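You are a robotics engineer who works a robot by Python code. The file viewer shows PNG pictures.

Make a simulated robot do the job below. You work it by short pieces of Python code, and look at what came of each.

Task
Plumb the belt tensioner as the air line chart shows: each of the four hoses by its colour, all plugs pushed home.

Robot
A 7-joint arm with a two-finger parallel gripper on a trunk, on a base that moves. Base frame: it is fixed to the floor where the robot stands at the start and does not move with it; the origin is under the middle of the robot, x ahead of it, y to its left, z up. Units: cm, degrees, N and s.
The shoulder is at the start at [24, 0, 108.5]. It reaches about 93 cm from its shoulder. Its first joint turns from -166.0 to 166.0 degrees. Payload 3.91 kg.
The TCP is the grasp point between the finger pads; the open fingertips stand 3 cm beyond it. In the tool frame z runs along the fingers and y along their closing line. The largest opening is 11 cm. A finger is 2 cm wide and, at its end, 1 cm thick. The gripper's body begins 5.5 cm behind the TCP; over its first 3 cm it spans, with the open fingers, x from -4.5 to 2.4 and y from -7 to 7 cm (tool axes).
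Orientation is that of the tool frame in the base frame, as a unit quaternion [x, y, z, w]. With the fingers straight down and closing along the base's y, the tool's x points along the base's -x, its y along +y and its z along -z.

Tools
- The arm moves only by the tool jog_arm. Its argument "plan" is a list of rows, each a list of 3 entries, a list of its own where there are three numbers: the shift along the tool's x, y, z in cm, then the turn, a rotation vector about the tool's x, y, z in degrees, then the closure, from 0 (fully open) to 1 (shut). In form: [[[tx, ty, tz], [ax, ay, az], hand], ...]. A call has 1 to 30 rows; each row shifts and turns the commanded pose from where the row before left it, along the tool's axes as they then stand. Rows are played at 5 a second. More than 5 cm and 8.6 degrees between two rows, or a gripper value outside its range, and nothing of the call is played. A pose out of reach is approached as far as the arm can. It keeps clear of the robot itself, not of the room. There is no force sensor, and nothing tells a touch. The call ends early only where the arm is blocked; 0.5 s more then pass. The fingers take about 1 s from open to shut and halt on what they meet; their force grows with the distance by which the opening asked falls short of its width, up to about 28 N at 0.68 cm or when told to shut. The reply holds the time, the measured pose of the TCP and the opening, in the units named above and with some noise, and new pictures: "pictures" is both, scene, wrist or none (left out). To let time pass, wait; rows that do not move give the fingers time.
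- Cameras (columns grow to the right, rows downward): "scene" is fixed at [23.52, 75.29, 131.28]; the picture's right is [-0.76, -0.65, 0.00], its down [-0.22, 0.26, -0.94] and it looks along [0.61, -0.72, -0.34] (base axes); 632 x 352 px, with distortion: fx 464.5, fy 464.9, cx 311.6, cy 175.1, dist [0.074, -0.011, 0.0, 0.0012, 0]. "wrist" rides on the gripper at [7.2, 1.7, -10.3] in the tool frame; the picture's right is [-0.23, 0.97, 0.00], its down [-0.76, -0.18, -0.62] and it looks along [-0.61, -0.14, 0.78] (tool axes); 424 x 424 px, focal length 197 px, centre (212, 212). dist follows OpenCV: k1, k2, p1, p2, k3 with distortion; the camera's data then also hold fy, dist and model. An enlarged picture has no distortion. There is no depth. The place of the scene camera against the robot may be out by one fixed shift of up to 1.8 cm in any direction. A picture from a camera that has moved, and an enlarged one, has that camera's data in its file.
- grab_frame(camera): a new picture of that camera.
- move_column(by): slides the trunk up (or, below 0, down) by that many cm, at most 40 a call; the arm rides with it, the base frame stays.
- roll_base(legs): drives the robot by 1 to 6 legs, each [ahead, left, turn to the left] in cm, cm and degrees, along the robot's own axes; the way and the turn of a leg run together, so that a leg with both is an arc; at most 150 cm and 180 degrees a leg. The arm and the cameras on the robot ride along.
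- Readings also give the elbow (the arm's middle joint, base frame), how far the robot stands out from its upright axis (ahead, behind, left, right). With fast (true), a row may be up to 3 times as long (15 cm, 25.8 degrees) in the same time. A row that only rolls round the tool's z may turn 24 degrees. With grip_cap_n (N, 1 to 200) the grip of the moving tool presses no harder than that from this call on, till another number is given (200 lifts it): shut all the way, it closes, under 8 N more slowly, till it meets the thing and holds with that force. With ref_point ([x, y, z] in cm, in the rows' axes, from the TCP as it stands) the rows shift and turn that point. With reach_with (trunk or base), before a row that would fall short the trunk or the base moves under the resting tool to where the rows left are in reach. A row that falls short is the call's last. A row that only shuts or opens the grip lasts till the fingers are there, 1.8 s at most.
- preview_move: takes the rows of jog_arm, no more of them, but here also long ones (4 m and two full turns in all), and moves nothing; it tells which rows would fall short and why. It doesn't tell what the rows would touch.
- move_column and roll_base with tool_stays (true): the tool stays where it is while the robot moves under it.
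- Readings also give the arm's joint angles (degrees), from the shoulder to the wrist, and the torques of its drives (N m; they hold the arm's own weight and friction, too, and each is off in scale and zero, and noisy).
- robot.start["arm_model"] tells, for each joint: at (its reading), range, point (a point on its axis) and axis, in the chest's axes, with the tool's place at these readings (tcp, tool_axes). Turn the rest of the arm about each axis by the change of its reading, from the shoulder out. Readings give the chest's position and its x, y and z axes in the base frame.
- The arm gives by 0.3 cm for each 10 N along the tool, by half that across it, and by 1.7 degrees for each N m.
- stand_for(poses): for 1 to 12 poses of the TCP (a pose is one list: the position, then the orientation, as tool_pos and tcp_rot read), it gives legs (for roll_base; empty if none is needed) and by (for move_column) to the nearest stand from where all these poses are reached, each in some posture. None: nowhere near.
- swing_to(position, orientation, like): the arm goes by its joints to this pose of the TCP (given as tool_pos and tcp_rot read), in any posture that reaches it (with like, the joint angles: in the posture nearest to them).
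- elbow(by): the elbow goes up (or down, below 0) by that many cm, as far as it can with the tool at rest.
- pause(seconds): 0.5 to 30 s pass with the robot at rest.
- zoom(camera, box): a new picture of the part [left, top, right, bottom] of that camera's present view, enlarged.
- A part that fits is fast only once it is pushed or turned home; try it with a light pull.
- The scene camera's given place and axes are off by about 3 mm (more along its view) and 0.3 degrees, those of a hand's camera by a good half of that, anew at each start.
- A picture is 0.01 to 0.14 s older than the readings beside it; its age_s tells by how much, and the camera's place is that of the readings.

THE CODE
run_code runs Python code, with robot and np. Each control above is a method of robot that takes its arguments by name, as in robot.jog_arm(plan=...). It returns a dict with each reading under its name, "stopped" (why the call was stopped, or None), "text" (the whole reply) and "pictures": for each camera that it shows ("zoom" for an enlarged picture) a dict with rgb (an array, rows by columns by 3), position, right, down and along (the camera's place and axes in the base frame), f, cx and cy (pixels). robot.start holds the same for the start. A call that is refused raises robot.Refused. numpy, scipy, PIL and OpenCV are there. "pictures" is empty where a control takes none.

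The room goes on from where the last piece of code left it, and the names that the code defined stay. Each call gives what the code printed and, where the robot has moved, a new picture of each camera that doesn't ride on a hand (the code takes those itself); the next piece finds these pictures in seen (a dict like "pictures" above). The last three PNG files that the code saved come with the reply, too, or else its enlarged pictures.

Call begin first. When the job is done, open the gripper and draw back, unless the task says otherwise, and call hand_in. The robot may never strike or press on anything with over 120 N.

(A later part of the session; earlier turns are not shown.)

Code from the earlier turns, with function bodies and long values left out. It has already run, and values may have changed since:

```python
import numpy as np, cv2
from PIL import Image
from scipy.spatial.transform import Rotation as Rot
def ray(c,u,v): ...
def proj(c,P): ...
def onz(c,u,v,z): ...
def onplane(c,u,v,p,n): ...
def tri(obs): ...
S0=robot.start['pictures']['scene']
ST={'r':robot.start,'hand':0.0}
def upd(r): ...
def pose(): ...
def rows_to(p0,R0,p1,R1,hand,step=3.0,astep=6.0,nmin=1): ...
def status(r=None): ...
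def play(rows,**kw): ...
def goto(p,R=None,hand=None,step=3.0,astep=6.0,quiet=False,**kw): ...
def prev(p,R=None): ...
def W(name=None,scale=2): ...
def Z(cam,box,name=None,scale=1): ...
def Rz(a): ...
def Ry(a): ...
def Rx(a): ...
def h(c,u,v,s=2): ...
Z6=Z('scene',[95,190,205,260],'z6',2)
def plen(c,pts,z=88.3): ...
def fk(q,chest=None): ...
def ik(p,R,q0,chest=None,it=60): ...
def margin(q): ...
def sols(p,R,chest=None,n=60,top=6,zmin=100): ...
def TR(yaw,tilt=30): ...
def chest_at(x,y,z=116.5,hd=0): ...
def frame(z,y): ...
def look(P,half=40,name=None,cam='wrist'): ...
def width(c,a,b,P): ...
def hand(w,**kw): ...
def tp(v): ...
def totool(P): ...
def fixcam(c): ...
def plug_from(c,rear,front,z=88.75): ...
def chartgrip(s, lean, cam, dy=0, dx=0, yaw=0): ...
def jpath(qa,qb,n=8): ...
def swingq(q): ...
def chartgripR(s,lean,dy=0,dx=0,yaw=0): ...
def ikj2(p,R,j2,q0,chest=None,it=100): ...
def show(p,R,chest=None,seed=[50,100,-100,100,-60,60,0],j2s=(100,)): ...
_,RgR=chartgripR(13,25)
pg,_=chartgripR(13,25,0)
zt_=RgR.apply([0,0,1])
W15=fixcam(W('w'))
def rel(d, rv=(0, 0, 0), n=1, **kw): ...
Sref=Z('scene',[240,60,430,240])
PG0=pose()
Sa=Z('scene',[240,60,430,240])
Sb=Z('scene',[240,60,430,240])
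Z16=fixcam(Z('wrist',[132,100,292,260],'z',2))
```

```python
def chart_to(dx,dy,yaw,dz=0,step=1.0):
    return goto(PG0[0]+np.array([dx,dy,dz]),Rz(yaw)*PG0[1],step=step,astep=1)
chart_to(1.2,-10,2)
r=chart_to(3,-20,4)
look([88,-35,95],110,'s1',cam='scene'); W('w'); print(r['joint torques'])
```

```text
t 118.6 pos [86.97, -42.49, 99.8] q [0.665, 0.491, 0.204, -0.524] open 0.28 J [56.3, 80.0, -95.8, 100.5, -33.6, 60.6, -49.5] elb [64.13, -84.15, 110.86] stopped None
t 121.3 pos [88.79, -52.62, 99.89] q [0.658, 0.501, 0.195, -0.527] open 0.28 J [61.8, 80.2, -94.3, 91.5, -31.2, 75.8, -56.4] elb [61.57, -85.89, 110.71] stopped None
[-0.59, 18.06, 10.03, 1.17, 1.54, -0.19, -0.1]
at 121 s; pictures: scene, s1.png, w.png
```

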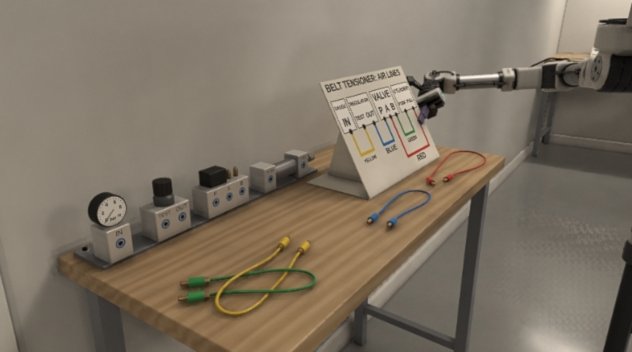

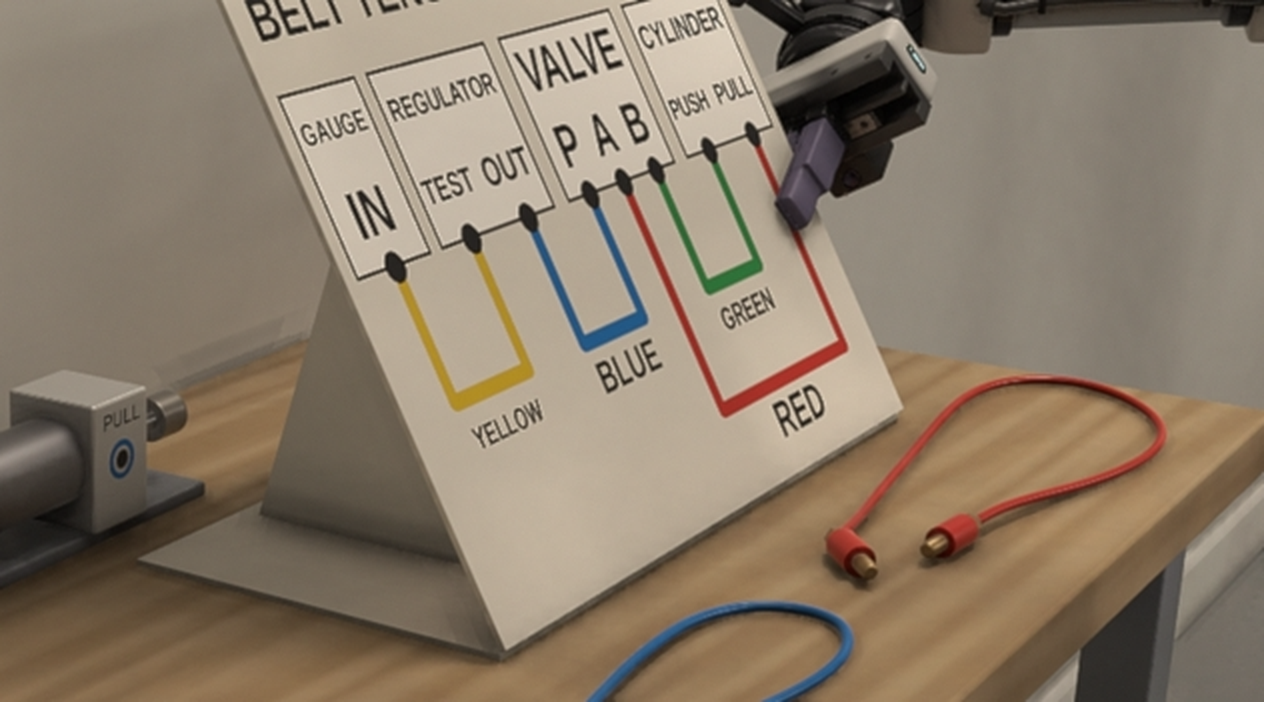

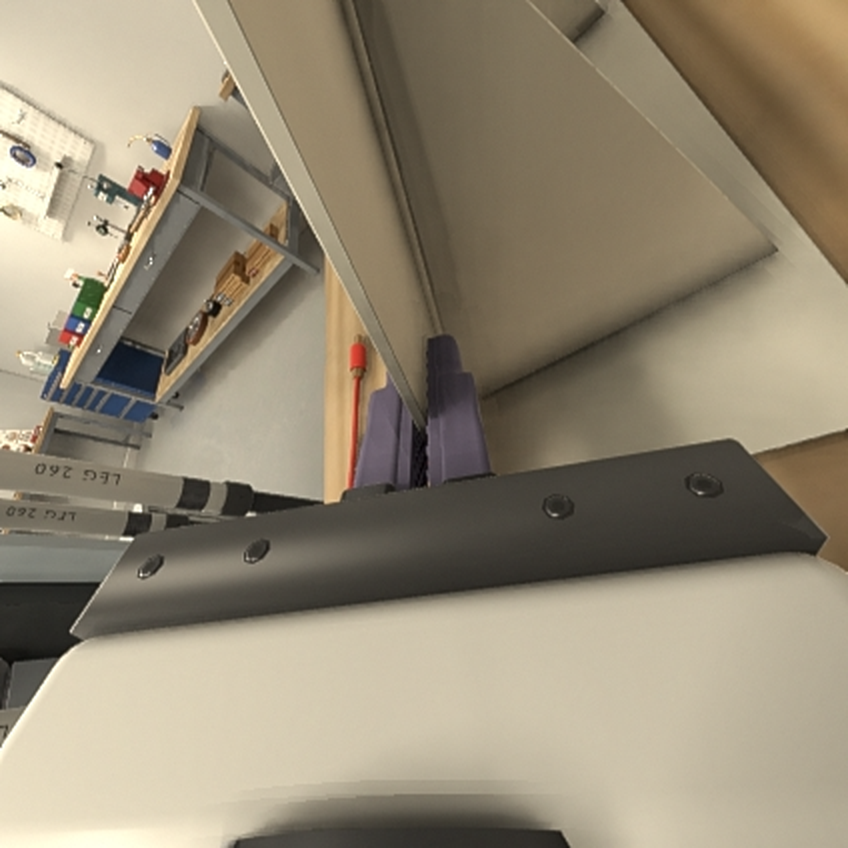

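```python
r=prev(PG0[0]+np.array([7.5,-37.5,0])-6*zt_,Rz(5)*PG0[1])
chart_to(5,-32,5)
r=chart_to(7.5,-37.5,5)
PG1=pose()
look([90,-45,95],110,'s0',cam='scene')
status(hand(4))
status(rel(-6*PG1[1].apply([0,0,1]),n=4))
look([90,-45,95],110,'s1',cam='scene'); W17=fixcam(W('w'))
```

```text
every row is in reach
t 124.7 pos [90.52, -64.5, 99.86] q [0.653, 0.507, 0.19, -0.53] open 0.28 J [63.4, 80.9, -93.0, 74.9, -30.0, 93.4, -64.5] elb [60.91, -86.68, 110.9] stopped None
t 126.6 pos [93.27, -69.8, 100.04] q [0.652, 0.508, 0.19, -0.53] open 0.28 J [58.3, 82.1, -92.7, 58.7, -29.4, 103.3, -70.1] elb [63.9, -85.17, 112.04] stopped None
t 127.5 pos [93.28, -69.73, 99.97] q [0.65, 0.507, 0.194, -0.532] open 3.98 J [58.3, 81.9, -92.5, 58.4, -29.1, 103.6, -70.3] elb [63.37, -84.95, 112.04] stopped None
t 129.4 pos [95.0, -75.25, 102.27] q [0.649, 0.507, 0.193, -0.533] open 3.98 J [52.0, 83.8, -91.0, 39.7, -29.5, 115.5, -74.9] elb [66.79, -82.62, 112.94] stopped None
at 129 s; pictures: scene, s0.png, s1.png, w.png
```

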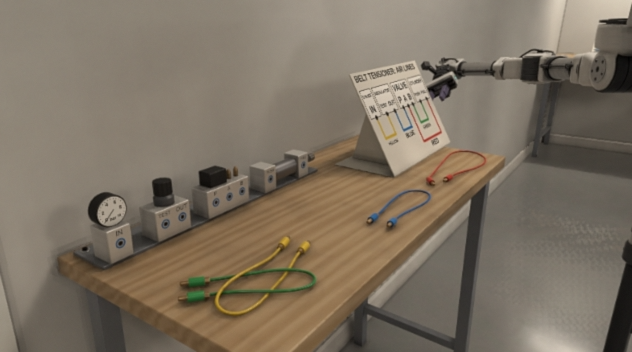

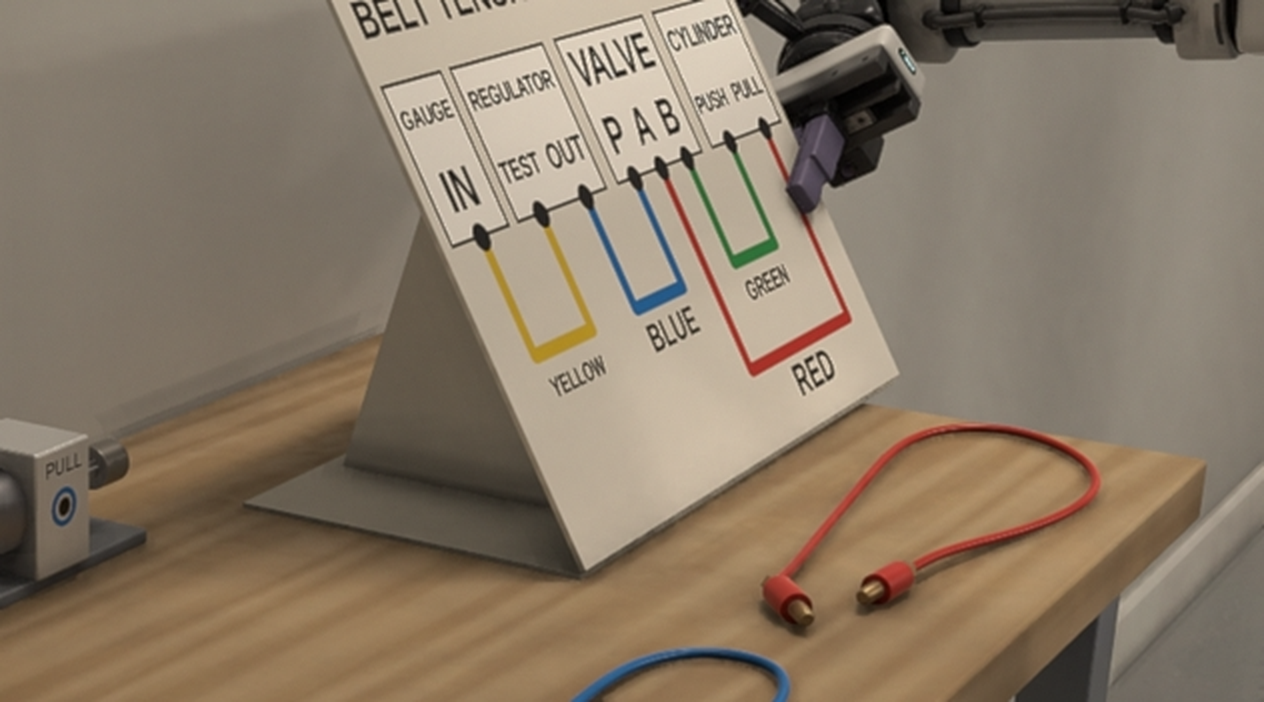

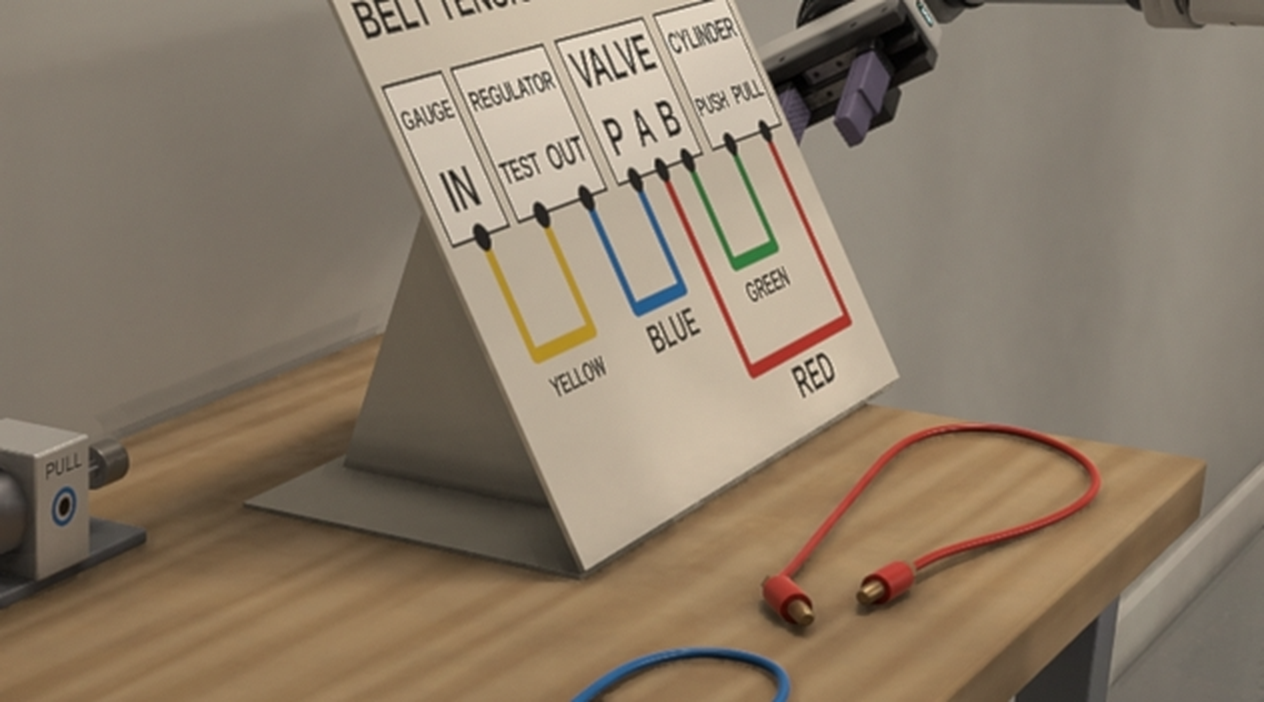

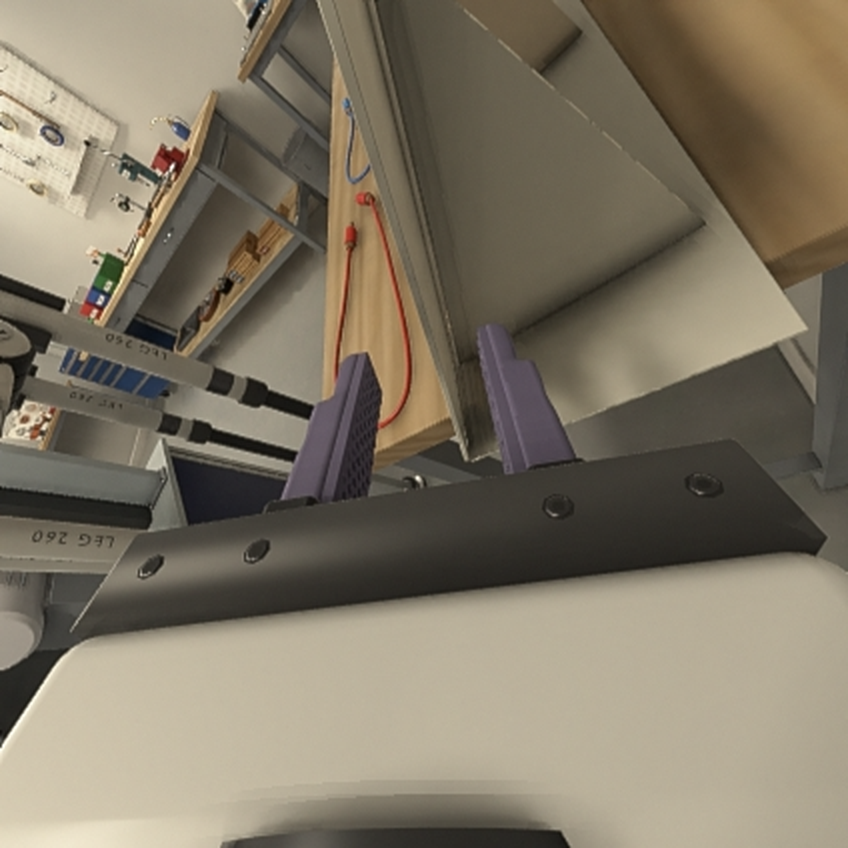

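```python
r=upd(robot.roll_base(legs=[[0,-4,0]])); status(r)
if not r['stopped']:
    goto([80,-78,112],pose()[1])
    goto([68,-60,114],RgR)
def track(poses,chest,q0,j2=100):
    q=np.array(q0,float);pp,RR=poses[0]
    for p,R in poses:
        p=np.array(p,float);rv=(RR.inv()*R).as_rotvec();pp=np.array(pp,float)
        for t in np.linspace(0,1,8):
            qn,pts=ikj2(pp+(p-pp)*t,RR*Rot.from_rotvec(rv*t),j2,q,chest)
            if qn is None: break
            q=qn
        print('   ',p.round(0),'m%.0f'%margin(q) if qn is not None else 'FAIL',q.round(0),'elbow',pts[3].round(0) if qn is not None else '')
        pp,RR=p,R
for base in [(14,0),(14,15),(14,-15)]:
    ch=chest_at(*base);print('BASE',base,'green/yellow/blue')
    seed=[50,100,-104,106,-105,65,-120]
    track([([98,0,94],TR(5.7,15)),([96,14,94],TR(5.7,15)),([81,36,91],TR(55,15)),([77,39,91],TR(61,15)),([95,40,94],TR(5.7,15)),([79,17,91],TR(-70,15)),([99,-17,94],TR(5.7,15)),([72,-6,91],TR(60,15)),([72,-6,91],TR(105,15))],ch,seed)
```

```text
t 130.7 pos [95.18, -79.11, 102.16] q [0.649, 0.507, 0.193, -0.533] open 3.98 J [51.8, 83.8, -90.9, 39.3, -29.5, 115.6, -75.0] elb [66.62, -86.86, 113.04] stopped None
t 132.6 pos [79.8, -78.18, 112.27] q [0.65, 0.507, 0.193, -0.532] open 3.98 J [83.0, 90.1, -86.1, 87.7, -20.8, 103.5, -58.9] elb [49.64, -95.93, 116.96] stopped None
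t 134.6 pos [67.9, -59.94, 114.1] q [0.675, 0.478, 0.214, -0.52] open 3.98 J [96.7, 92.0, -82.2, 132.1, -18.1, 70.3, -44.4] elb [40.83, -96.99, 118.25] stopped None
BASE (14, 0) green/yellow/blue
    [98.  0. 94.] m24 [  45.  100. -104.   93.  -91.   65. -137.] elbow [ 65. -23. 122.]
    [96. 14. 94.] m24 [  31.  100. -104.   93.  -94.   68. -121.] elbow [ 70. -15. 122.]
    [81. 36. 91.] m24 [  10.  100. -107.  101.  -93.   59. -142.] elbow [ 74.  -3. 122.]
    [77. 39. 91.] m24 [   6.  100. -107.  103.  -93.   59. -142.] elbow [ 74.  -0. 122.]
    [95. 40. 94.] m24 [  -8.  100. -112.   63.  -85.   69. -115.] elbow [ 73.   8. 121.]
    [79. 17. 91.] m24 [  25.  100. -106.  114.  -93.   86.  -22.] elbow [ 72. -12. 122.]
    [ 99. -17.  94.] m11 [  57.  100. -106.   83.  -83.   62. -161.] elbow [ 60. -28. 122.]
    [72. -6. 91.] m-18 [  84.  100. -105.  136.  -91.   58. -190.] elbow [ 45. -35. 122.]
    [72. -6. 91.] m-70 [  79.  100. -105.  129.  -77.   65. -242.] elbow [ 48. -34. 122.]
BASE (14, 15) green/yellow/blue
    [98.  0. 94.] m15 [  58.  100. -105.   87.  -85.   62. -157.] elbow [ 60. -13. 122.]
    [96. 14. 94.] m24 [  49.  100. -103.   97.  -92.   65. -136.] elbow [ 64. -10. 122.]
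    [81. 36. 91.] m22 [  33.  100. -105.  117.  -96.   59. -150.] elbow [ 70.  -2. 122.]
    [77. 39. 91.] m24 [  30.  100. -105.  121.  -97.   59. -148.] elbow [ 71.   0. 122.]
    [95. 40. 94.] m24 [  16.  100. -105.   87.  -93.   69. -114.] elbow [ 73.   8. 122.]
    [79. 17. 91.] m23 [  49.  100. -105.  124.  -99.   84.  -35.] elbow [ 64. -10. 122.]
    [ 99. -17.  94.] m-14 [  60.  100. -111.   65.  -70.   61. -186.] elbow [ 59. -14. 122.]
    [72. -6. 91.] m-49 [  98.  100. -105.  122.  -79.   60. -221.] elbow [ 36. -21. 122.]
    [72. -6. 91.] m-96 [  92.  100. -105.  116.  -72.   71. -268.] elbow [ 40. -21. 122.]
BASE (14, -15) green/yellow/blue
    [98.  0. 94.] m24 [  28.  100. -105.   88.  -92.   67. -124.] elbow [ 71. -28. 122.]
    [96. 14. 94.] m24 [   9.  100. -107.   79.  -91.   69. -115.] elbow [ 74. -17. 122.]
    [81. 36. 91.] m24 [ -15.  100. -113.   74.  -82.   58. -146.] elbow [ 72.  -2. 121.]
    [77. 39. 91.] m24 [ -20.  100. -113.   74.  -82.   58. -148.] elbow [ 71.  -0. 121.]
    [95. 40. 94.] FAIL [ -36.  100. -135.   36.  -56.   63. -137.] elbow 
    [79. 17. 91.] FAIL [ -36.  100. -135.   36.  -56.   63. -137.] elbow 
    [ 99. -17.  94.] m24 [  46.  100. -104.   90.  -89.   64. -141.] elbow [ 65. -38. 122.]
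    [72. -6. 91.] m9 [  59.  100. -105.  138. -100.   59. -158.] elbow [ 59. -44. 122.]
    [72. -6. 91.] m-43 [  57.  100. -105.  131.  -83.   60. -215.] elbow [ 60. -43. 122.]
at 135 s; pictures: scene
```

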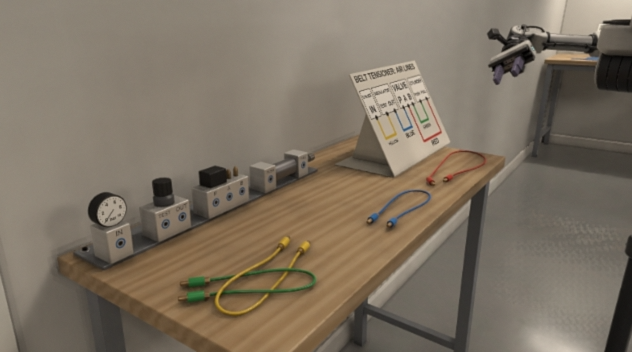

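```python
r=upd(robot.roll_base(legs=[[-5,30,0],[0,31,0]])); status(r); print(r['robot x, y, heading'])
if not r['stopped']:
    qs=[[62,100,-92,115,-18,45,-20],[62,100,-92,115,0,-25,0],[55,100,-95,112,45,-40,30],[45,102,-97,105,80,-65,50]]
    q0=r['joint angles']
    for a,b in zip([q0]+qs,qs): print(b);jpath(a,b,2)
```

```text
t 140.2 pos [62.32, 1.81, 114.07] q [0.673, 0.479, 0.213, -0.521] open 3.98 J [96.6, 91.9, -82.2, 132.1, -18.0, 70.3, -44.4] elb [36.04, -35.0, 118.46] stopped None
[11.93, 0.75, 0.3]
[62, 100, -92, 115, -18, 45, -20]
  tcp [ 62.   2. 114.] z [-0.2  0.9 -0.4] wrist [ 67. -17. 122.] elbow [ 36. -35. 118.]
  tcp [ 71.   8. 113.] z [-0.2  0.9 -0.4] wrist [ 75. -11. 121.] elbow [ 47. -34. 121.]
  tcp [ 78.  17. 112.] z [-0.1  0.9 -0.4] wrist [ 81.  -2. 120.] elbow [ 56. -29. 123.]
[62, 100, -92, 115, 0, -25, 0]
  tcp [ 78.  17. 112.] z [-0.1  0.9 -0.4] wrist [ 81.  -2. 120.] elbow [ 56. -29. 123.]
  tcp [ 90.  16. 117.] z [ 0.5  0.9 -0.2] wrist [ 81.  -2. 120.] elbow [ 56. -29. 123.]
  tcp [ 99.   8. 119.] z [ 0.9  0.5 -0. ] wrist [ 81.  -2. 120.] elbow [ 56. -29. 123.]
[55, 100, -95, 112, 45, -40, 30]
  tcp [ 99.   8. 119.] z [ 0.9  0.5 -0. ] wrist [ 81.  -2. 120.] elbow [ 56. -29. 123.]
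  tcp [100.   7. 114.] z [ 0.9  0.4 -0.2] wrist [ 81.  -0. 119.] elbow [ 58. -27. 123.]
  tcp [ 99.   8. 108.] z [ 0.8  0.3 -0.5] wrist [ 82.   2. 118.] elbow [ 60. -26. 123.]
[45, 102, -97, 105, 80, -65, 50]
  tcp [ 99.   8. 108.] z [ 0.8  0.3 -0.5] wrist [ 82.   2. 118.] elbow [ 60. -26. 123.]
  tcp [ 97.   8. 103.] z [ 0.7  0.2 -0.7] wrist [ 84.   4. 118.] elbow [ 62. -24. 123.]
  tcp [ 93.   9. 100.] z [ 0.4  0.1 -0.9] wrist [ 85.   7. 118.] elbow [ 64. -21. 124.]
at 140 s; pictures: scene
```

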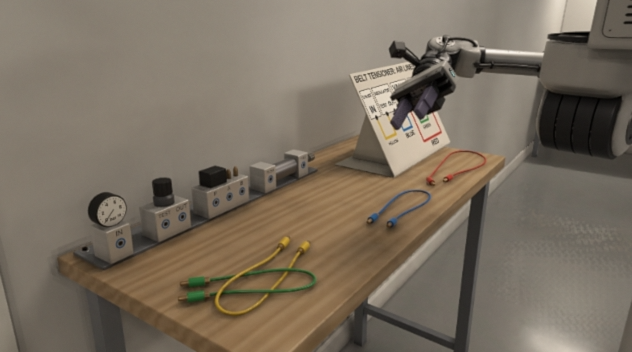

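```python
r=upd(robot.roll_base(legs=[[-8,0,0]])); status(r)
qs=[[75,105,-88,125,-15,35,-25],[75,105,-88,125,0,-25,0],[70,105,-88,123,45,-40,30],[62,105,-90,118,80,-65,50]]
q0=r['joint angles']
for a,b in zip([q0]+qs,qs): print(b);jpath(a,b,2)
try:
    for q in qs:
        r=swingq(q)
        if r['stopped'] or abs(r['joint angles'][5]-q[5])>25: break
except robot.Refused as e: print('refused',q,e)
```

```text
t 141.6 pos [54.26, 1.75, 114.15] q [0.673, 0.479, 0.214, -0.521] open 3.98 J [96.6, 91.9, -82.2, 132.1, -18.0, 70.3, -44.4] elb [27.65, -35.1, 118.58] stopped None
[75, 105, -88, 125, -15, 35, -25]
  tcp [ 54.   2. 114.] z [-0.2  0.9 -0.4] wrist [ 59. -17. 122.] elbow [ 28. -35. 118.]
  tcp [ 62.   7. 114.] z [-0.1  0.9 -0.4] wrist [ 63. -12. 122.] elbow [ 34. -34. 122.]
  tcp [ 69.  12. 115.] z [ 0.1  0.9 -0.4] wrist [ 66.  -6. 123.] elbow [ 41. -32. 126.]
[75, 105, -88, 125, 0, -25, 0]
  tcp [ 69.  12. 115.] z [ 0.1  0.9 -0.4] wrist [ 66.  -6. 123.] elbow [ 41. -32. 126.]
  tcp [ 78.  10. 120.] z [ 0.6  0.8 -0.2] wrist [ 66.  -6. 123.] elbow [ 41. -32. 126.]
  tcp [ 85.   2. 122.] z [ 0.9  0.4 -0. ] wrist [ 66.  -6. 123.] elbow [ 41. -32. 126.]
[70, 105, -88, 123, 45, -40, 30]
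  tcp [ 85.   2. 122.] z [ 0.9  0.4 -0. ] wrist [ 66.  -6. 123.] elbow [ 41. -32. 126.]
  tcp [ 86.   1. 119.] z [ 0.9  0.3 -0.2] wrist [ 67.  -5. 123.] elbow [ 42. -31. 126.]
  tcp [ 86.   1. 114.] z [ 0.9  0.2 -0.4] wrist [ 68.  -4. 123.] elbow [ 43. -30. 126.]
[62, 105, -90, 118, 80, -65, 50]
  tcp [ 86.   1. 114.] z [ 0.9  0.2 -0.4] wrist [ 68.  -4. 123.] elbow [ 43. -30. 126.]
  tcp [ 84.   0. 109.] z [ 0.7  0.1 -0.7] wrist [ 69.  -2. 123.] elbow [ 46. -29. 126.]
  tcp [ 80.   1. 105.] z [ 0.5  0.1 -0.9] wrist [ 71.  -0. 122.] elbow [ 48. -28. 126.]
t 143.7 pos [68.7, 12.33, 115.12] q [0.782, 0.269, 0.246, -0.505] open 3.98 J [75.1, 103.7, -87.5, 125.2, -17.1, 35.3, -23.2] elb [40.79, -31.91, 125.39] stopped None
t 145.8 pos [84.83, 2.49, 122.5] q [0.646, -0.296, 0.448, -0.542] open 3.98 J [75.0, 104.4, -87.7, 125.1, 0.9, -25.0, -1.3] elb [40.74, -31.91, 126.0] stopped None
t 147.4 pos [85.62, 1.3, 114.38] q [-0.389, 0.748, -0.107, 0.527] open 3.98 J [69.9, 102.0, -86.2, 123.1, 46.3, -42.3, 26.6] elb [43.83, -30.95, 124.52] stopped None
t 148.8 pos [80.32, 0.97, 104.62] q [-0.103, 0.963, 0.003, 0.248] open 3.98 J [61.9, 101.2, -87.7, 118.4, 77.7, -68.9, 49.8] elb [47.88, -28.32, 123.81] stopped None
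at 149 s; pictures: scene
```

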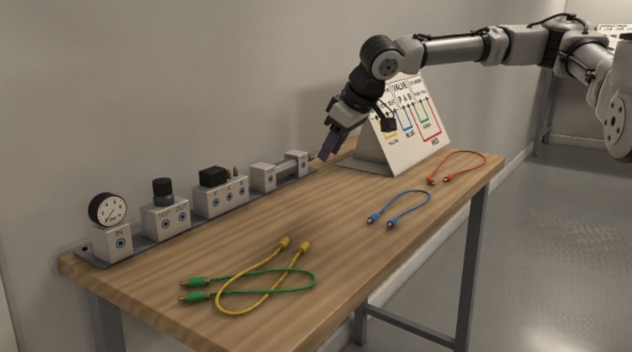

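```python
r=upd(robot.roll_base(legs=[[11,2,0]])); status(r); print(r['robot x, y, heading'])
YAW=5.7
AX=Rz(YAW).apply([1,0,0]);LAT=Rz(YAW).apply([0,1,0]);UP=np.array([0,0,1.])
PORT={'IN':[97.1,39.9,91.7],'TEST':[98.0,30.0,91.7],'OUT':[98.4,26,91.7],'P':[99.2,17.7,91.7],'A':[99.6,13.7,91.7],'B':[100.0,9.7,91.7],'PUSH':[100.9,0,91.7],'PULL':[102.6,-17,91.7]}
PORT={k:np.array(v) for k,v in PORT.items()}
def ring(c,P,dbg=None,maxd=1.6):
    rgb=cv2.GaussianBlur(c['rgb'].astype(np.float32),(0,0),0.8)
    b=(rgb[...,2]-rgb[...,0])/(rgb.sum(2)+10)
    u,v=proj(c,P);sc=c['f']/np.linalg.norm(P-c['position'])
    big=cv2.resize(b,None,fx=3,fy=3,interpolation=cv2.INTER_CUBIC)
    yy,xx=np.mgrid[:big.shape[0],:big.shape[1]]
    near=np.hypot(xx/3-u,yy/3-v)<(maxd+1)*sc
    if near.sum()==0: return None
    hi=np.percentile(big[near],98);lo=np.median(big[near])
    if hi-lo<0.08: return None
    m=((big>(hi+lo)/2)).astype(np.uint8)
    cs,_=cv2.findContours(m,cv2.RETR_EXTERNAL,cv2.CHAIN_APPROX_NONE);best=None
    for k in cs:
        if len(k)<40: continue
        pts=(k[:,0,:]+.5)/3-.5
        if pts.min()<2 or pts[:,0].max()>b.shape[1]-3 or pts[:,1].max()>b.shape[0]-3: continue
        if np.linalg.norm(pts.mean(0)-[u,v])>maxd*sc: continue
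        Q=np.array([onplane(c,a,bb,P,AX) for a,bb in pts[::3]]);xy=np.c_[(Q-P)@LAT,(Q-P)@UP]
        s=np.linalg.lstsq(np.c_[2*xy,np.ones(len(xy))],(xy**2).sum(1),rcond=None)[0];rad=np.sqrt(s[2]+s[0]**2+s[1]**2)
        res=np.std(np.linalg.norm(xy-s[:2],axis=1))
        if 0.6<rad<1.2 and res<0.05: best=(proj(c,P+s[0]*LAT+s[1]*UP),rad,res,P+s[0]*LAT+s[1]*UP)
    return best
OBS=[]
def survey(names,cam='wrist',tag=''):
    p,R=pose()
    c0=W() if cam=='wrist' else S0
    for n in names:
        u,v=proj(c0,PORT[n])
        if cam=='wrist':
            if not(20<u<404 and 20<v<250): continue
            hf=35;u=np.clip(u,hf,424-hf);v=np.clip(v,hf,424-hf);c=Z('wrist',[u-hf,v-hf,u+hf,v+hf])
        else: c=Z('scene',[u-50,v-28,u+50,v+28])
        b=ring(c,PORT[n])
        if b is None: print(n,'not found');continue
        OBS.append(dict(n=n,cam=cam,c={k:v for k,v in c.items() if k!='rgb'},uv=b[0],R=R,p=p,rad=b[1]))
        print(n,b[3],'r %.3f res %.3f'%(b[1],b[2]),c['position'])
survey(PORT,'scene')
goto([90,8,100],TR(YAW,25))
survey(PORT);W('w');
```

```text
t 150.3 pos [91.45, 3.04, 104.41] q [-0.104, 0.963, 0.003, 0.247] open 3.98 J [61.9, 101.3, -87.7, 118.3, 77.8, -68.9, 49.6] elb [58.74, -26.16, 123.77] stopped None
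[15.15, 2.76, 0.6]
IN [96.98 41.07 92.24] r 0.928 res 0.006 [ 23.52  75.29 131.28]
TEST [97.84 31.6  92.2 ] r 0.926 res 0.006 [ 23.52  75.29 131.28]
OUT [98.24 27.59 92.16] r 0.923 res 0.006 [ 23.52  75.29 131.28]
P [99.12 18.55 92.09] r 0.926 res 0.006 [ 23.52  75.29 131.28]
A [99.52 14.52 92.06] r 0.927 res 0.007 [ 23.52  75.29 131.28]
B [99.92 10.47 92.02] r 0.932 res 0.007 [ 23.52  75.29 131.28]
PUSH [100.86   0.42  91.98] r 0.935 res 0.008 [ 23.52  75.29 131.28]
PULL not found
t 151.4 pos [89.91, 7.97, 100.19] q [-0.049, 0.975, 0.012, 0.218] open 3.98 J [54.7, 99.1, -92.2, 119.4, 74.2, -71.3, 64.1] elb [62.78, -23.89, 121.99] stopped None
TEST not found
OUT not found
P [99.15 18.24 91.63] r 0.954 res 0.004 [ 78.74   8.49 106.32]
A not found
B [99.96 10.09 91.57] r 0.959 res 0.004 [ 78.74   8.49 106.32]
PUSH [100.92  -0.17  91.53] r 0.964 res 0.006 [ 78.74   8.49 106.32]
PULL not found
at 151 s; pictures: scene, w.png
```

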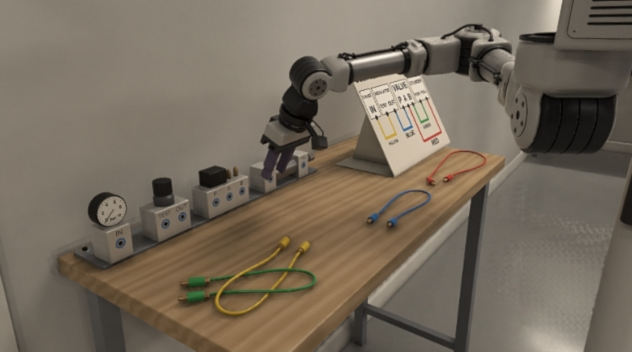

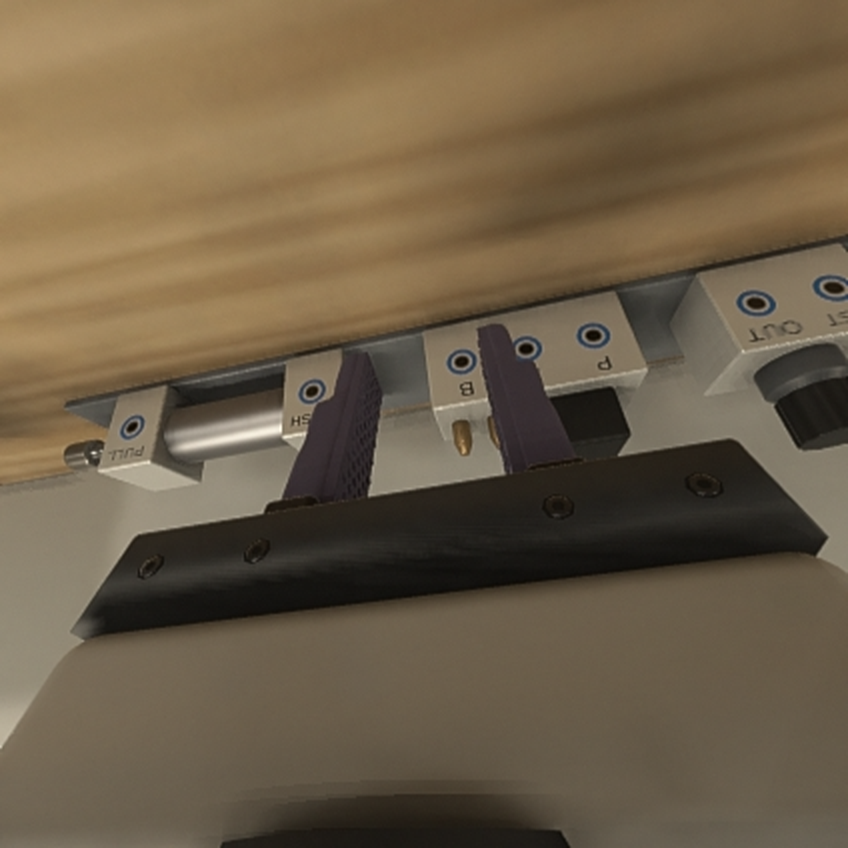

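```python
Wt=W()
for n,uv in dict(PULL=(132,427),OUT=(755,303),TEST=(832,288),P=(593,335),A=(526,348),B=(461,361),PUSH=(312,391)).items():
    PORT[n]=onplane(*h(Wt,*uv),PORT['B'],AX);print(n,PORT[n])
PORT['IN']=PORT['TEST']+9.5*LAT
import io,contextlib
hand(0.3)
views=[([93,-8,98],YAW,20),([88,-10,96],YAW+10,40),([92,3,104],YAW-30,10),([90,12,96],YAW,35),([92,22,100],YAW+25,15),([88,25,97],YAW-20,35),([90,35,99],YAW,20),([84,20,110],YAW,30)]
for p,yw,tl in views:
    r=goto(p,TR(yw,tl))
    if r['stopped']: break
    n0=len(OBS)
    with contextlib.redirect_stdout(io.StringIO()): survey(PORT)
    print([o['n'] for o in OBS[n0:]])
with contextlib.redirect_stdout(io.StringIO()): survey(PORT,'scene')
print([o['n'] for o in OBS if o['cam']=='scene']);W('w');
```

```text
PULL [102.4  -14.37  91.3 ]
OUT [98.24 27.28 91.64]
TEST [97.85 31.25 91.69]
P [99.15 18.23 91.55]
A [99.55 14.17 91.49]
B [99.97 10.04 91.46]
PUSH [100.99  -0.24  91.4 ]
t 154.6 pos [92.74, -8.03, 97.94] q [-0.05, 0.983, 0.009, 0.176] open 0.36 J [68.3, 95.8, -93.7, 107.8, 82.5, -68.1, 36.7] elb [55.54, -28.92, 119.95] stopped None
['B', 'PUSH', 'PULL']
t 156.0 pos [88.18, -10.01, 95.95] q [-0.127, 0.932, 0.046, 0.336] open 0.36 J [86.4, 88.6, -96.6, 123.3, 66.7, -49.4, 29.9] elb [45.05, -32.59, 114.99] stopped None
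['P', 'A', 'B', 'PUSH', 'PULL']
t 158.3 pos [91.88, 3.1, 104.13] q [0.211, 0.973, -0.02, 0.087] open 0.36 J [51.0, 100.8, -86.9, 103.4, 91.2, -88.3, 77.7] elb [64.54, -21.98, 123.42] stopped None
['P', 'A', 'B', 'PULL']
t 160.1 pos [90.18, 12.17, 96.08] q [-0.049, 0.953, 0.016, 0.3] open 0.36 J [50.0, 95.7, -98.2, 123.2, 56.0, -68.9, 76.9] elb [65.11, -21.91, 119.08] stopped None
['TEST', 'OUT', 'P', 'PUSH', 'PULL']
t 161.6 pos [92.02, 21.9, 99.87] q [-0.26, 0.957, 0.038, 0.123] open 0.36 J [32.6, 98.8, -92.2, 101.0, 89.1, -74.4, 39.7] elb [71.05, -12.88, 121.81] stopped None
['IN', 'TEST', 'P', 'A', 'B']
t 163.8 pos [87.93, 24.98, 97.03] q [0.118, 0.945, -0.039, 0.303] open 0.36 J [22.4, 100.7, -101.0, 114.2, 61.4, -86.9, 110.2] elb [73.3, -7.05, 122.34] stopped None
['TEST', 'OUT', 'A', 'B', 'PUSH', 'PULL']
t 165.2 pos [90.18, 35.03, 99.03] q [-0.048, 0.984, 0.009, 0.171] open 0.36 J [12.1, 97.5, -94.3, 94.2, 77.8, -80.8, 78.8] elb [74.63, -0.96, 121.02] stopped None
['IN', 'OUT', 'P', 'A', 'B']
t 167.0 pos [83.9, 19.81, 109.99] q [-0.051, 0.964, 0.016, 0.261] open 0.36 J [41.8, 107.6, -80.0, 124.7, 80.2, -82.3, 81.3] elb [67.03, -16.94, 127.67] stopped None
['IN', 'TEST', 'OUT', 'P', 'A', 'B', 'PUSH', 'PULL']
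['IN', 'TEST', 'OUT', 'P', 'A', 'B', 'PUSH', 'IN', 'TEST', 'OUT', 'P', 'A', 'B', 'PUSH', 'PULL']
at 167 s; pictures: scene, w.png
```

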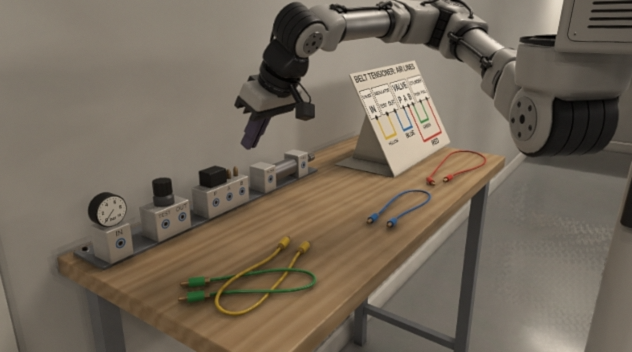

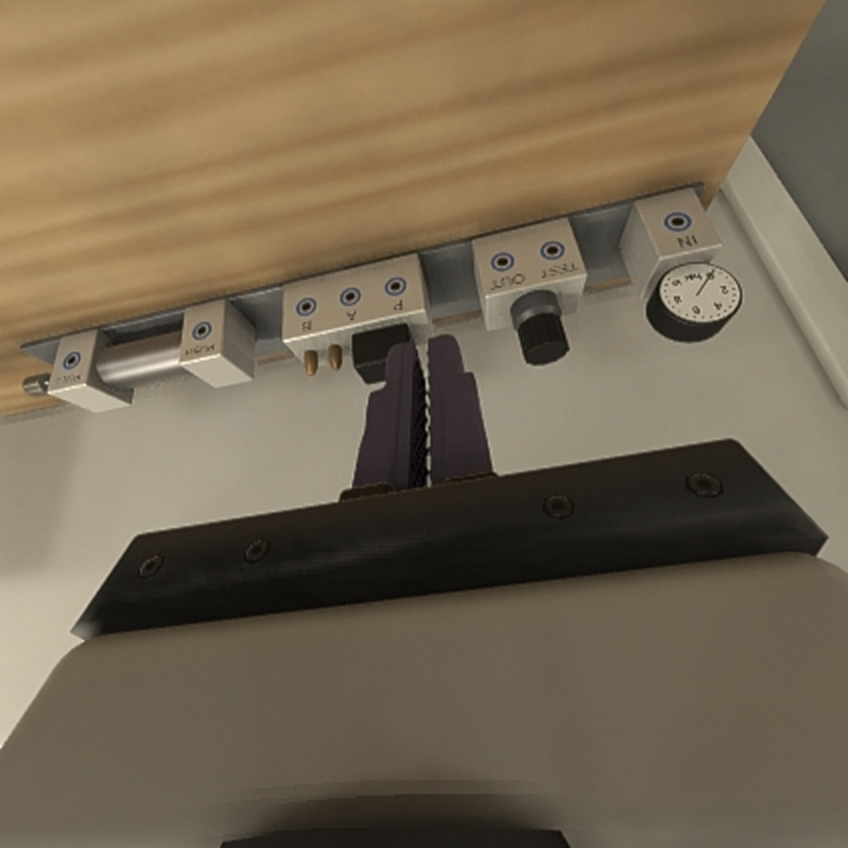

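```python
from scipy.optimize import least_squares
names=list(PORT)
def corr(c,dp,dr,R=None):
    c=dict(c)
    if R is not None: dp=R.apply(dp);dr=R.apply(dr)
    Q=Rot.from_rotvec(np.radians(dr));c['position']=np.array(c['position'])+dp
    for k in('right','down','along'): c[k]=Q.apply(np.array(c[k]))
    return c
def resid(x,det=False):
    P=x[:24].reshape(8,3);out=[];D=[]
    for o in OBS:
        c=corr(o['c'],x[24:27],x[27:30],o['R']) if o['cam']=='wrist' else corr(o['c'],x[30:33],x[33:36])
        Pp=P[names.index(o['n'])];dist=(Pp-c['position'])@c['along']
        e=(proj(c,Pp)-o['uv'])*dist/c['f'];D.append((o['n'],o['cam'],e));out+=list(e/(0.04 if o['cam']=='wrist' else 0.03))
    out+=list(x[24:27]/0.2)+list(x[27:30]/0.2)+list(x[30:33]/1.0)+list(x[33:36]/0.3)
    # the fingers' corners, seen earlier, say that the image of the fingertip point is shifted by (-0.15,+0.2)
    Ft=np.array([0,0,3.]);cp=np.array([7.2,1.7,-10.3]);d=Rot.from_rotvec(np.radians(x[27:30])).apply(Ft+[-0.15,0.2,0]-cp);o_=cp+x[24:27]
    q=o_+d*(3-o_[2])/d[2];out+=list(q[:2]/np.array([0.1,0.03]))
    return D if det else np.array(out)
x0=np.r_[np.array([PORT[n] for n in names]).ravel(),np.zeros(12)]
sol=least_squares(resid,x0);X=sol.x
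np.set_printoptions(precision=3)
P=X[:24].reshape(8,3)
for n,p in zip(names,P): print(n,p,'along',(p@AX).round(3),'lat',(p@LAT).round(3))
print('wrist',X[24:30],'scene',X[30:36])
D=resid(X,True);print('rms',np.sqrt(np.mean([e@e for n,c,e in D if c=='wrist'])),np.sqrt(np.mean([e@e for n,c,e in D if c=='scene'])))
print(np.array([e for n,c,e in D if c=='wrist']).T)
print(np.degrees(np.arctan(-np.polyfit(P[:,1],P[:,0],1)[0])))
np.set_printoptions(precision=2)
```

```text
IN [96.614 40.323 92.199] along 100.141 lat 30.528
TEST [97.473 30.845 92.174] along 100.054 lat 21.011
OUT [97.829 26.856 92.133] along 100.012 lat 17.007
P [98.548 17.939 92.109] along 99.842 lat 8.062
A [98.894 13.96  92.108] along 99.792 lat 4.069
B [99.268  9.955 92.073] along 99.766 lat 0.047
PUSH [100.141  -0.076  92.041] along 99.638 lat -10.021
PULL [101.334 -13.562  91.99 ] along 99.486 lat -23.56
wrist [ 0.127 -0.234 -0.23  -0.378  0.094  0.195] scene [-0.016 -0.57  -0.127 -0.003  0.014 -0.218]
rms 0.07691932363933293 0.01536206885767074
[[ 0.041  0.063  0.034 -0.011 -0.042 -0.028 -0.005  0.043  0.03   0.03   0.04  -0.123 -0.078 -0.072 -0.038  0.017  0.012  0.11   0.049  0.04  -0.003 -0.042
  -0.026 -0.045 -0.085  0.002 -0.004  0.027  0.027 -0.005  0.026 -0.039 -0.028 -0.017 -0.025 -0.022  0.042  0.017  0.012  0.055  0.059  0.041 -0.027 -0.048]
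 [ 0.016  0.044  0.081 -0.047 -0.039 -0.034  0.064  0.072  0.059  0.057  0.054  0.026  0.005  0.009  0.001  0.008 -0.01  -0.036 -0.005  0.012 -0.023  0.012
  -0.029 -0.018 -0.019 -0.129 -0.14  -0.127 -0.13  -0.099 -0.076  0.087  0.108  0.081  0.097  0.098 -0.012  0.026  0.014 -0.03  -0.02  -0.015  0.002  0.023]]
4.978747479605918
at 167 s; pictures: none, as the robot has not moved
```

```python
YAW=5.1;AX=Rz(YAW).apply([1,0,0]);LAT=Rz(YAW).apply([0,1,0])
for n,p in zip(names,P): PORT[n]=p.copy()
def fixcam(c): return corr(c,X[24:27],X[27:30],pose()[1])
def fixs(c): return corr(c,X[30:33],X[33:36])
Wt=fixcam(W());S0f=fixs(S0)
def relport(Pp,n): d=Pp-PORT[n]; return np.array([d@AX,d@LAT,d[2]])
g,e=tri([h(Wt,694,292),h(fixs(Z6),268,194)]);print('dial centre',relport(g,'IN'),e)
print('dial top',relport(onplane(*h(fixs(Z6),280,50),g,AX),'IN'))
g,e=tri([h(Wt,546,351),(S0f,162,181)]);print('knob top',relport(g,'OUT'),e)
print('block top',relport(onplane(*h(fixs(Z6),205,425),PORT['IN'],AX),'IN'))
ST['hand']=1-3/11
goto([80,33,101],TR(56,10))
Zg=fixcam(look([79.5,37.5,88.75],60,'z'));W('w');
```

```text
dial centre [ 1.24 -0.41  5.81] [0.15, 0.15]
dial top [ 1.24 -0.97  8.46]
knob top [2.43 1.93 7.54] [0.07, 0.07]
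block top [-0.    2.14  2.9 ]
t 169.2 pos [79.83, 33.06, 101.05] q [-0.467, 0.88, 0.041, 0.076] open 2.95 J [20.3, 98.5, -88.8, 108.6, 93.1, -80.1, 33.4] elb [73.68, -5.79, 121.9] stopped None
at 169 s; pictures: scene, z.png, w.png
```

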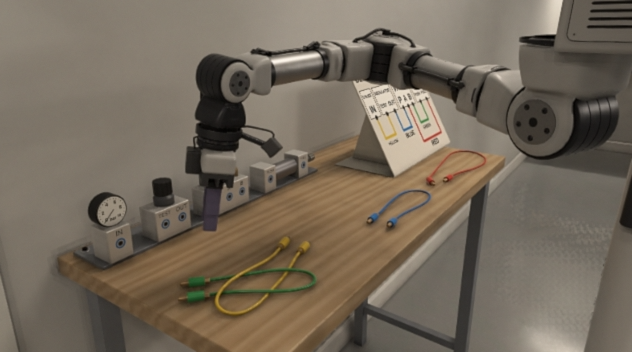

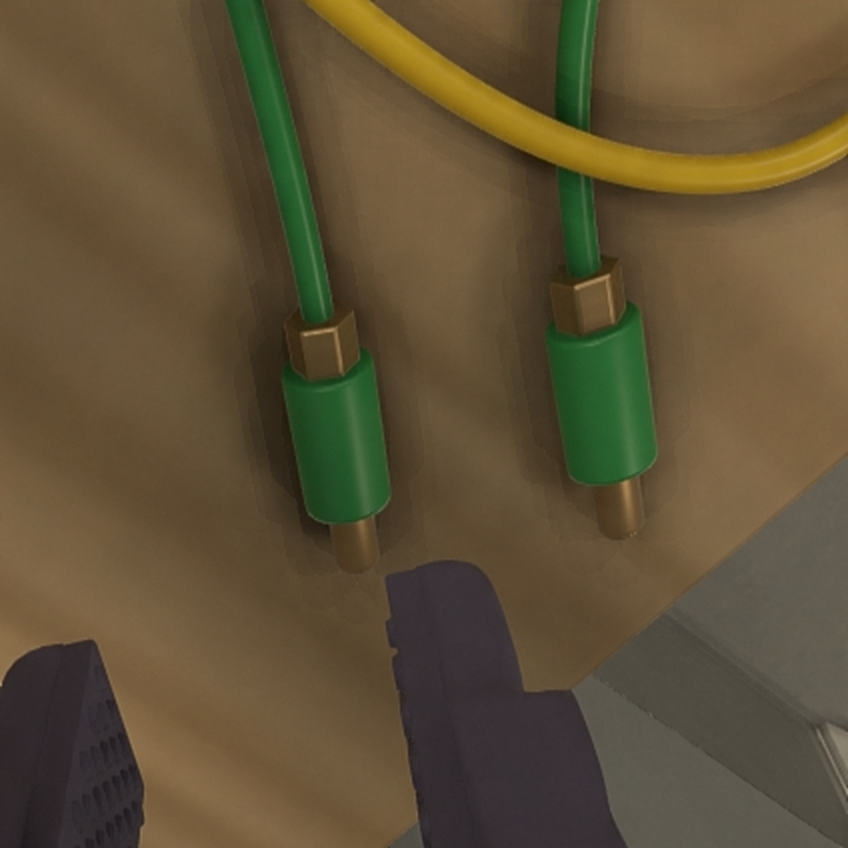

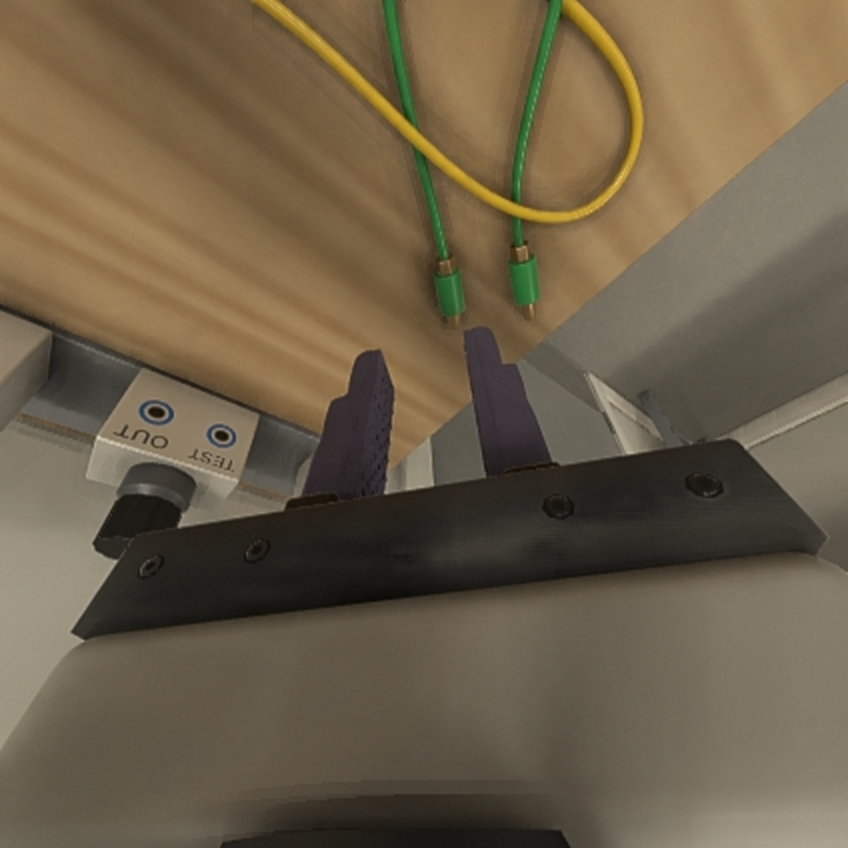

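```python
from scipy.ndimage import map_coordinates
from scipy.spatial import ConvexHull
RS,LS,RT,LT=0.75,2.5,0.39,1.4
def projN(c,P):
    P=np.asarray(P,float)-c['position'];z=P@c['along']
    return np.c_[c['cx']+c['f']*(P@c['right'])/z,c['cy']+c['f']*(P@c['down'])/z]
def axis_of(yaw,pit): return Rz(yaw).apply(Ry(-pit).apply([1,0,0]))
def cyl(cen,a,s0,s1,r,n=72):
    e1=np.cross(a,[0,0,1.]);e1/=np.linalg.norm(e1);e2=np.cross(a,e1);t=np.linspace(0,2*np.pi,n,endpoint=False)
    ring_=r*(np.outer(np.cos(t),e1)+np.outer(np.sin(t),e2))
    return np.vstack([cen+a*s0+ring_,cen+a*s1+ring_])
def sleeve(cen,a): return np.vstack([cyl(cen,a,-LS/2,LS/2,RS-0.05),cyl(cen,a,-LS/2+0.06,LS/2-0.06,RS)])
def tipm(cen,a): return np.vstack([cyl(cen,a,LS/2,LS/2+LT-0.12,RT),cyl(cen,a,LS/2,LS/2+LT,RT-0.12)])
def outline(c,P3,step=3):
    uv=projN(c,P3);hv=ConvexHull(uv).vertices;out=[]
    for i,j in zip(hv,np.roll(hv,-1)):
        d=uv[j]-uv[i];L=np.linalg.norm(d);n=np.array([d[1],-d[0]])/L;k=max(1,int(L/step))
        for t in (np.arange(k)+.5)/k: out.append((i,j,t,n,min(L/step,1)))
    return out
def score(rgb,col):
    R_,G,B=rgb[...,0],rgb[...,1],rgb[...,2];S=R_+G+B+12
    return {'g':(G-R_)/S-0.05,'r':(R_-G)/S-0.2,'y':(G-B)/S-0.24,'b':(B-R_)/S-0.12}[col]
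def hidden(c,Pw,tool,w):
    p,R=tool;o=R.inv().apply(c['position']-p);q=R.inv().apply(Pw-p)
    T=np.linspace(0,1,200)[:,None];d=(o-q);L=np.linalg.norm(d);S=q+d/L*(0.12+T*12)
    ay=np.abs(S[:,1]);return bool(((np.abs(S[:,0])<1.12)&(S[:,2]<3.1)&(S[:,2]>-6)&(ay>max(w/2,RS)+0.0)&(ay<w/2+np.where(S[:,2]>0,1.15,1.7))).any())
def fitplug(cams,cen,yaw,col,pit=0.,free='xyzw',prior=None,name='fit',tool=None,w=None,quiet=False):
    x=np.r_[cen,yaw,pit].astype(float);xi=x.copy();idx=['xyzwp'.index(k) for k in free]
    tool=tool or pose();w=w or ST['r']['opening']
    for rngcm in (0.45,0.3,0.15,0.1):
        E=[];a=axis_of(x[3],x[4]);P3=sleeve(x[:3],a)
        for c in cams:
            im=c['rgb'].astype(np.float32);sc=c['f']/((x[:3]-c['position'])@c['along'])
            occ=[cv2.convexHull(projN(c,m).astype(np.float32)) for m in ([cyl(x[:3],a,-LS/2-1.0,-LS/2,0.66)] if (c['position']-x[:3])@a<-LS/2 else [cyl(x[:3],a,LS/2,LS/2+LT,0.45)] if (c['position']-x[:3])@a>LS/2 else [])]
            for i,j,t,n,wt in outline(c,P3):
                Pw=P3[i]*(1-t)+P3[j]*t;uv=projN(c,[Pw])[0]
                if any(cv2.pointPolygonTest(o,(float(uv[0]),float(uv[1])),False)>0 for o in occ) or hidden(c,Pw,tool,w): continue
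                s=np.arange(-rngcm*sc-2,rngcm*sc+2,0.25);pts=uv+np.outer(s,n)
                if pts.min()<1 or pts[:,0].max()>im.shape[1]-2 or pts[:,1].max()>im.shape[0]-2: continue
                pr=np.stack([map_coordinates(im[...,k],[pts[:,1],pts[:,0]],order=1) for k in range(3)],-1);q=score(pr,col)
                cr=np.where((q[:-1]>0)&(q[1:]<=0))[0]
                if len(cr)==0: continue
                k=cr[np.argmin(np.abs(s[cr]))];lo,hi=max(k-10,0),min(k+10,len(s)-1);dv=pr[lo]-pr[hi]
                f=(pr[lo:hi+1]-pr[hi])@dv/(dv@dv+1e-6);kk=np.where((f[:-1]>.5)&(f[1:]<=.5))[0]
                if len(kk): k=lo+kk[np.argmin(np.abs(lo+kk-k))]
                E.append((c,i,j,t,n,pts[k]+n*0.125,sc,wt))
        def res(v):
            y=x.copy();y[idx]=v;Q=sleeve(y[:3],axis_of(y[3],y[4]));r=[]
            for c,i,j,t,n,uv,sc,wt in E: r.append(np.sqrt(wt)*((projN(c,[Q[i]*(1-t)+Q[j]*t])[0]-uv)@n)/sc)
            if prior is not None: r+=list(0.05*(y-xi)/np.array(prior))
            return np.array(r)
        if len(E)<8: print('fit failed');break
        so=least_squares(res,x[idx],loss='cauchy',f_scale=max(0.015,rngcm/6) if rngcm>0.12 else 0.012);x[idx]=so.x
    a=axis_of(x[3],x[4]);ims=[]
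    for c in cams:
        im=cv2.resize(c['rgb'],None,fx=2,fy=2,interpolation=cv2.INTER_CUBIC).copy()
        for m in (sleeve(x[:3],a),tipm(x[:3],a)): cv2.polylines(im,[((cv2.convexHull(projN(c,m).astype(np.float32))*2+.5)*16).astype(np.int32)],True,(255,255,255),1,cv2.LINE_AA,4)
        for e in E:
            if e[0] is c: cv2.circle(im,tuple(int(round(k)) for k in e[5]*2+.5),1,(255,0,255),-1)
        u,v=projN(c,[x[:3]+a*0.4])[0]*2;sc=2*c['f']/((x[:3]-c['position'])@c['along']);hf=int(3*sc)
        ims.append(cv2.resize(cv2.getRectSubPix(im,(2*hf,2*hf),(float(u),float(v))),(640,640),interpolation=cv2.INTER_CUBIC))
    if name: Image.fromarray(np.hstack(ims)).save(name+'.png')
    if not quiet: print('plug centre',x[:3],'yaw %.1f pitch %.1f'%(x[3],x[4]),'n',len(E),'med res %.3f'%np.median(np.abs(so.fun)))
    return x
def slook(P,half=40): return fixs(look(P,half,None,cam='scene'))
def wlook(P,half=40,name=None): return fixcam(look(P,half,name))
c1,y1=plug_from(Zg,(328,367),(348,505));c2,y2=plug_from(Zg,(593,320),(612,468))
Sg=slook((c1+c2)/2)
G1=fitplug([Zg],c1,y1,'g',name=None);G1s=fitplug([Sg],c1,y1,'g',free='xyw',name=None);G1=fitplug([Zg,Sg],c1,y1,'g',name='f1')
G2=fitplug([Zg],c2,y2,'g',name=None);G2=fitplug([Zg,Sg],c2,y2,'g',name='f2')
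```

```text
rear [79.98 35.45 88.75] front [81.52 37.51 88.75] len 2.57 yaw 53.3
rear [76.64 38.04 88.75] front [78.   40.42 88.75] len 2.74 yaw 60.3
plug centre [80.7  36.39 88.84] yaw 54.0 pitch 0.0 n 90 med res 0.004
plug centre [81.01 36.2  88.75] yaw 53.5 pitch 0.0 n 123 med res 0.009
plug centre [80.71 36.4  88.94] yaw 54.0 pitch 0.0 n 214 med res 0.007
plug centre [77.36 39.35 88.51] yaw 60.9 pitch 0.0 n 90 med res 0.003
plug centre [77.32 39.07 89.05] yaw 57.1 pitch 0.0 n 232 med res 0.020
at 169 s; pictures: f1.png, f2.png
```

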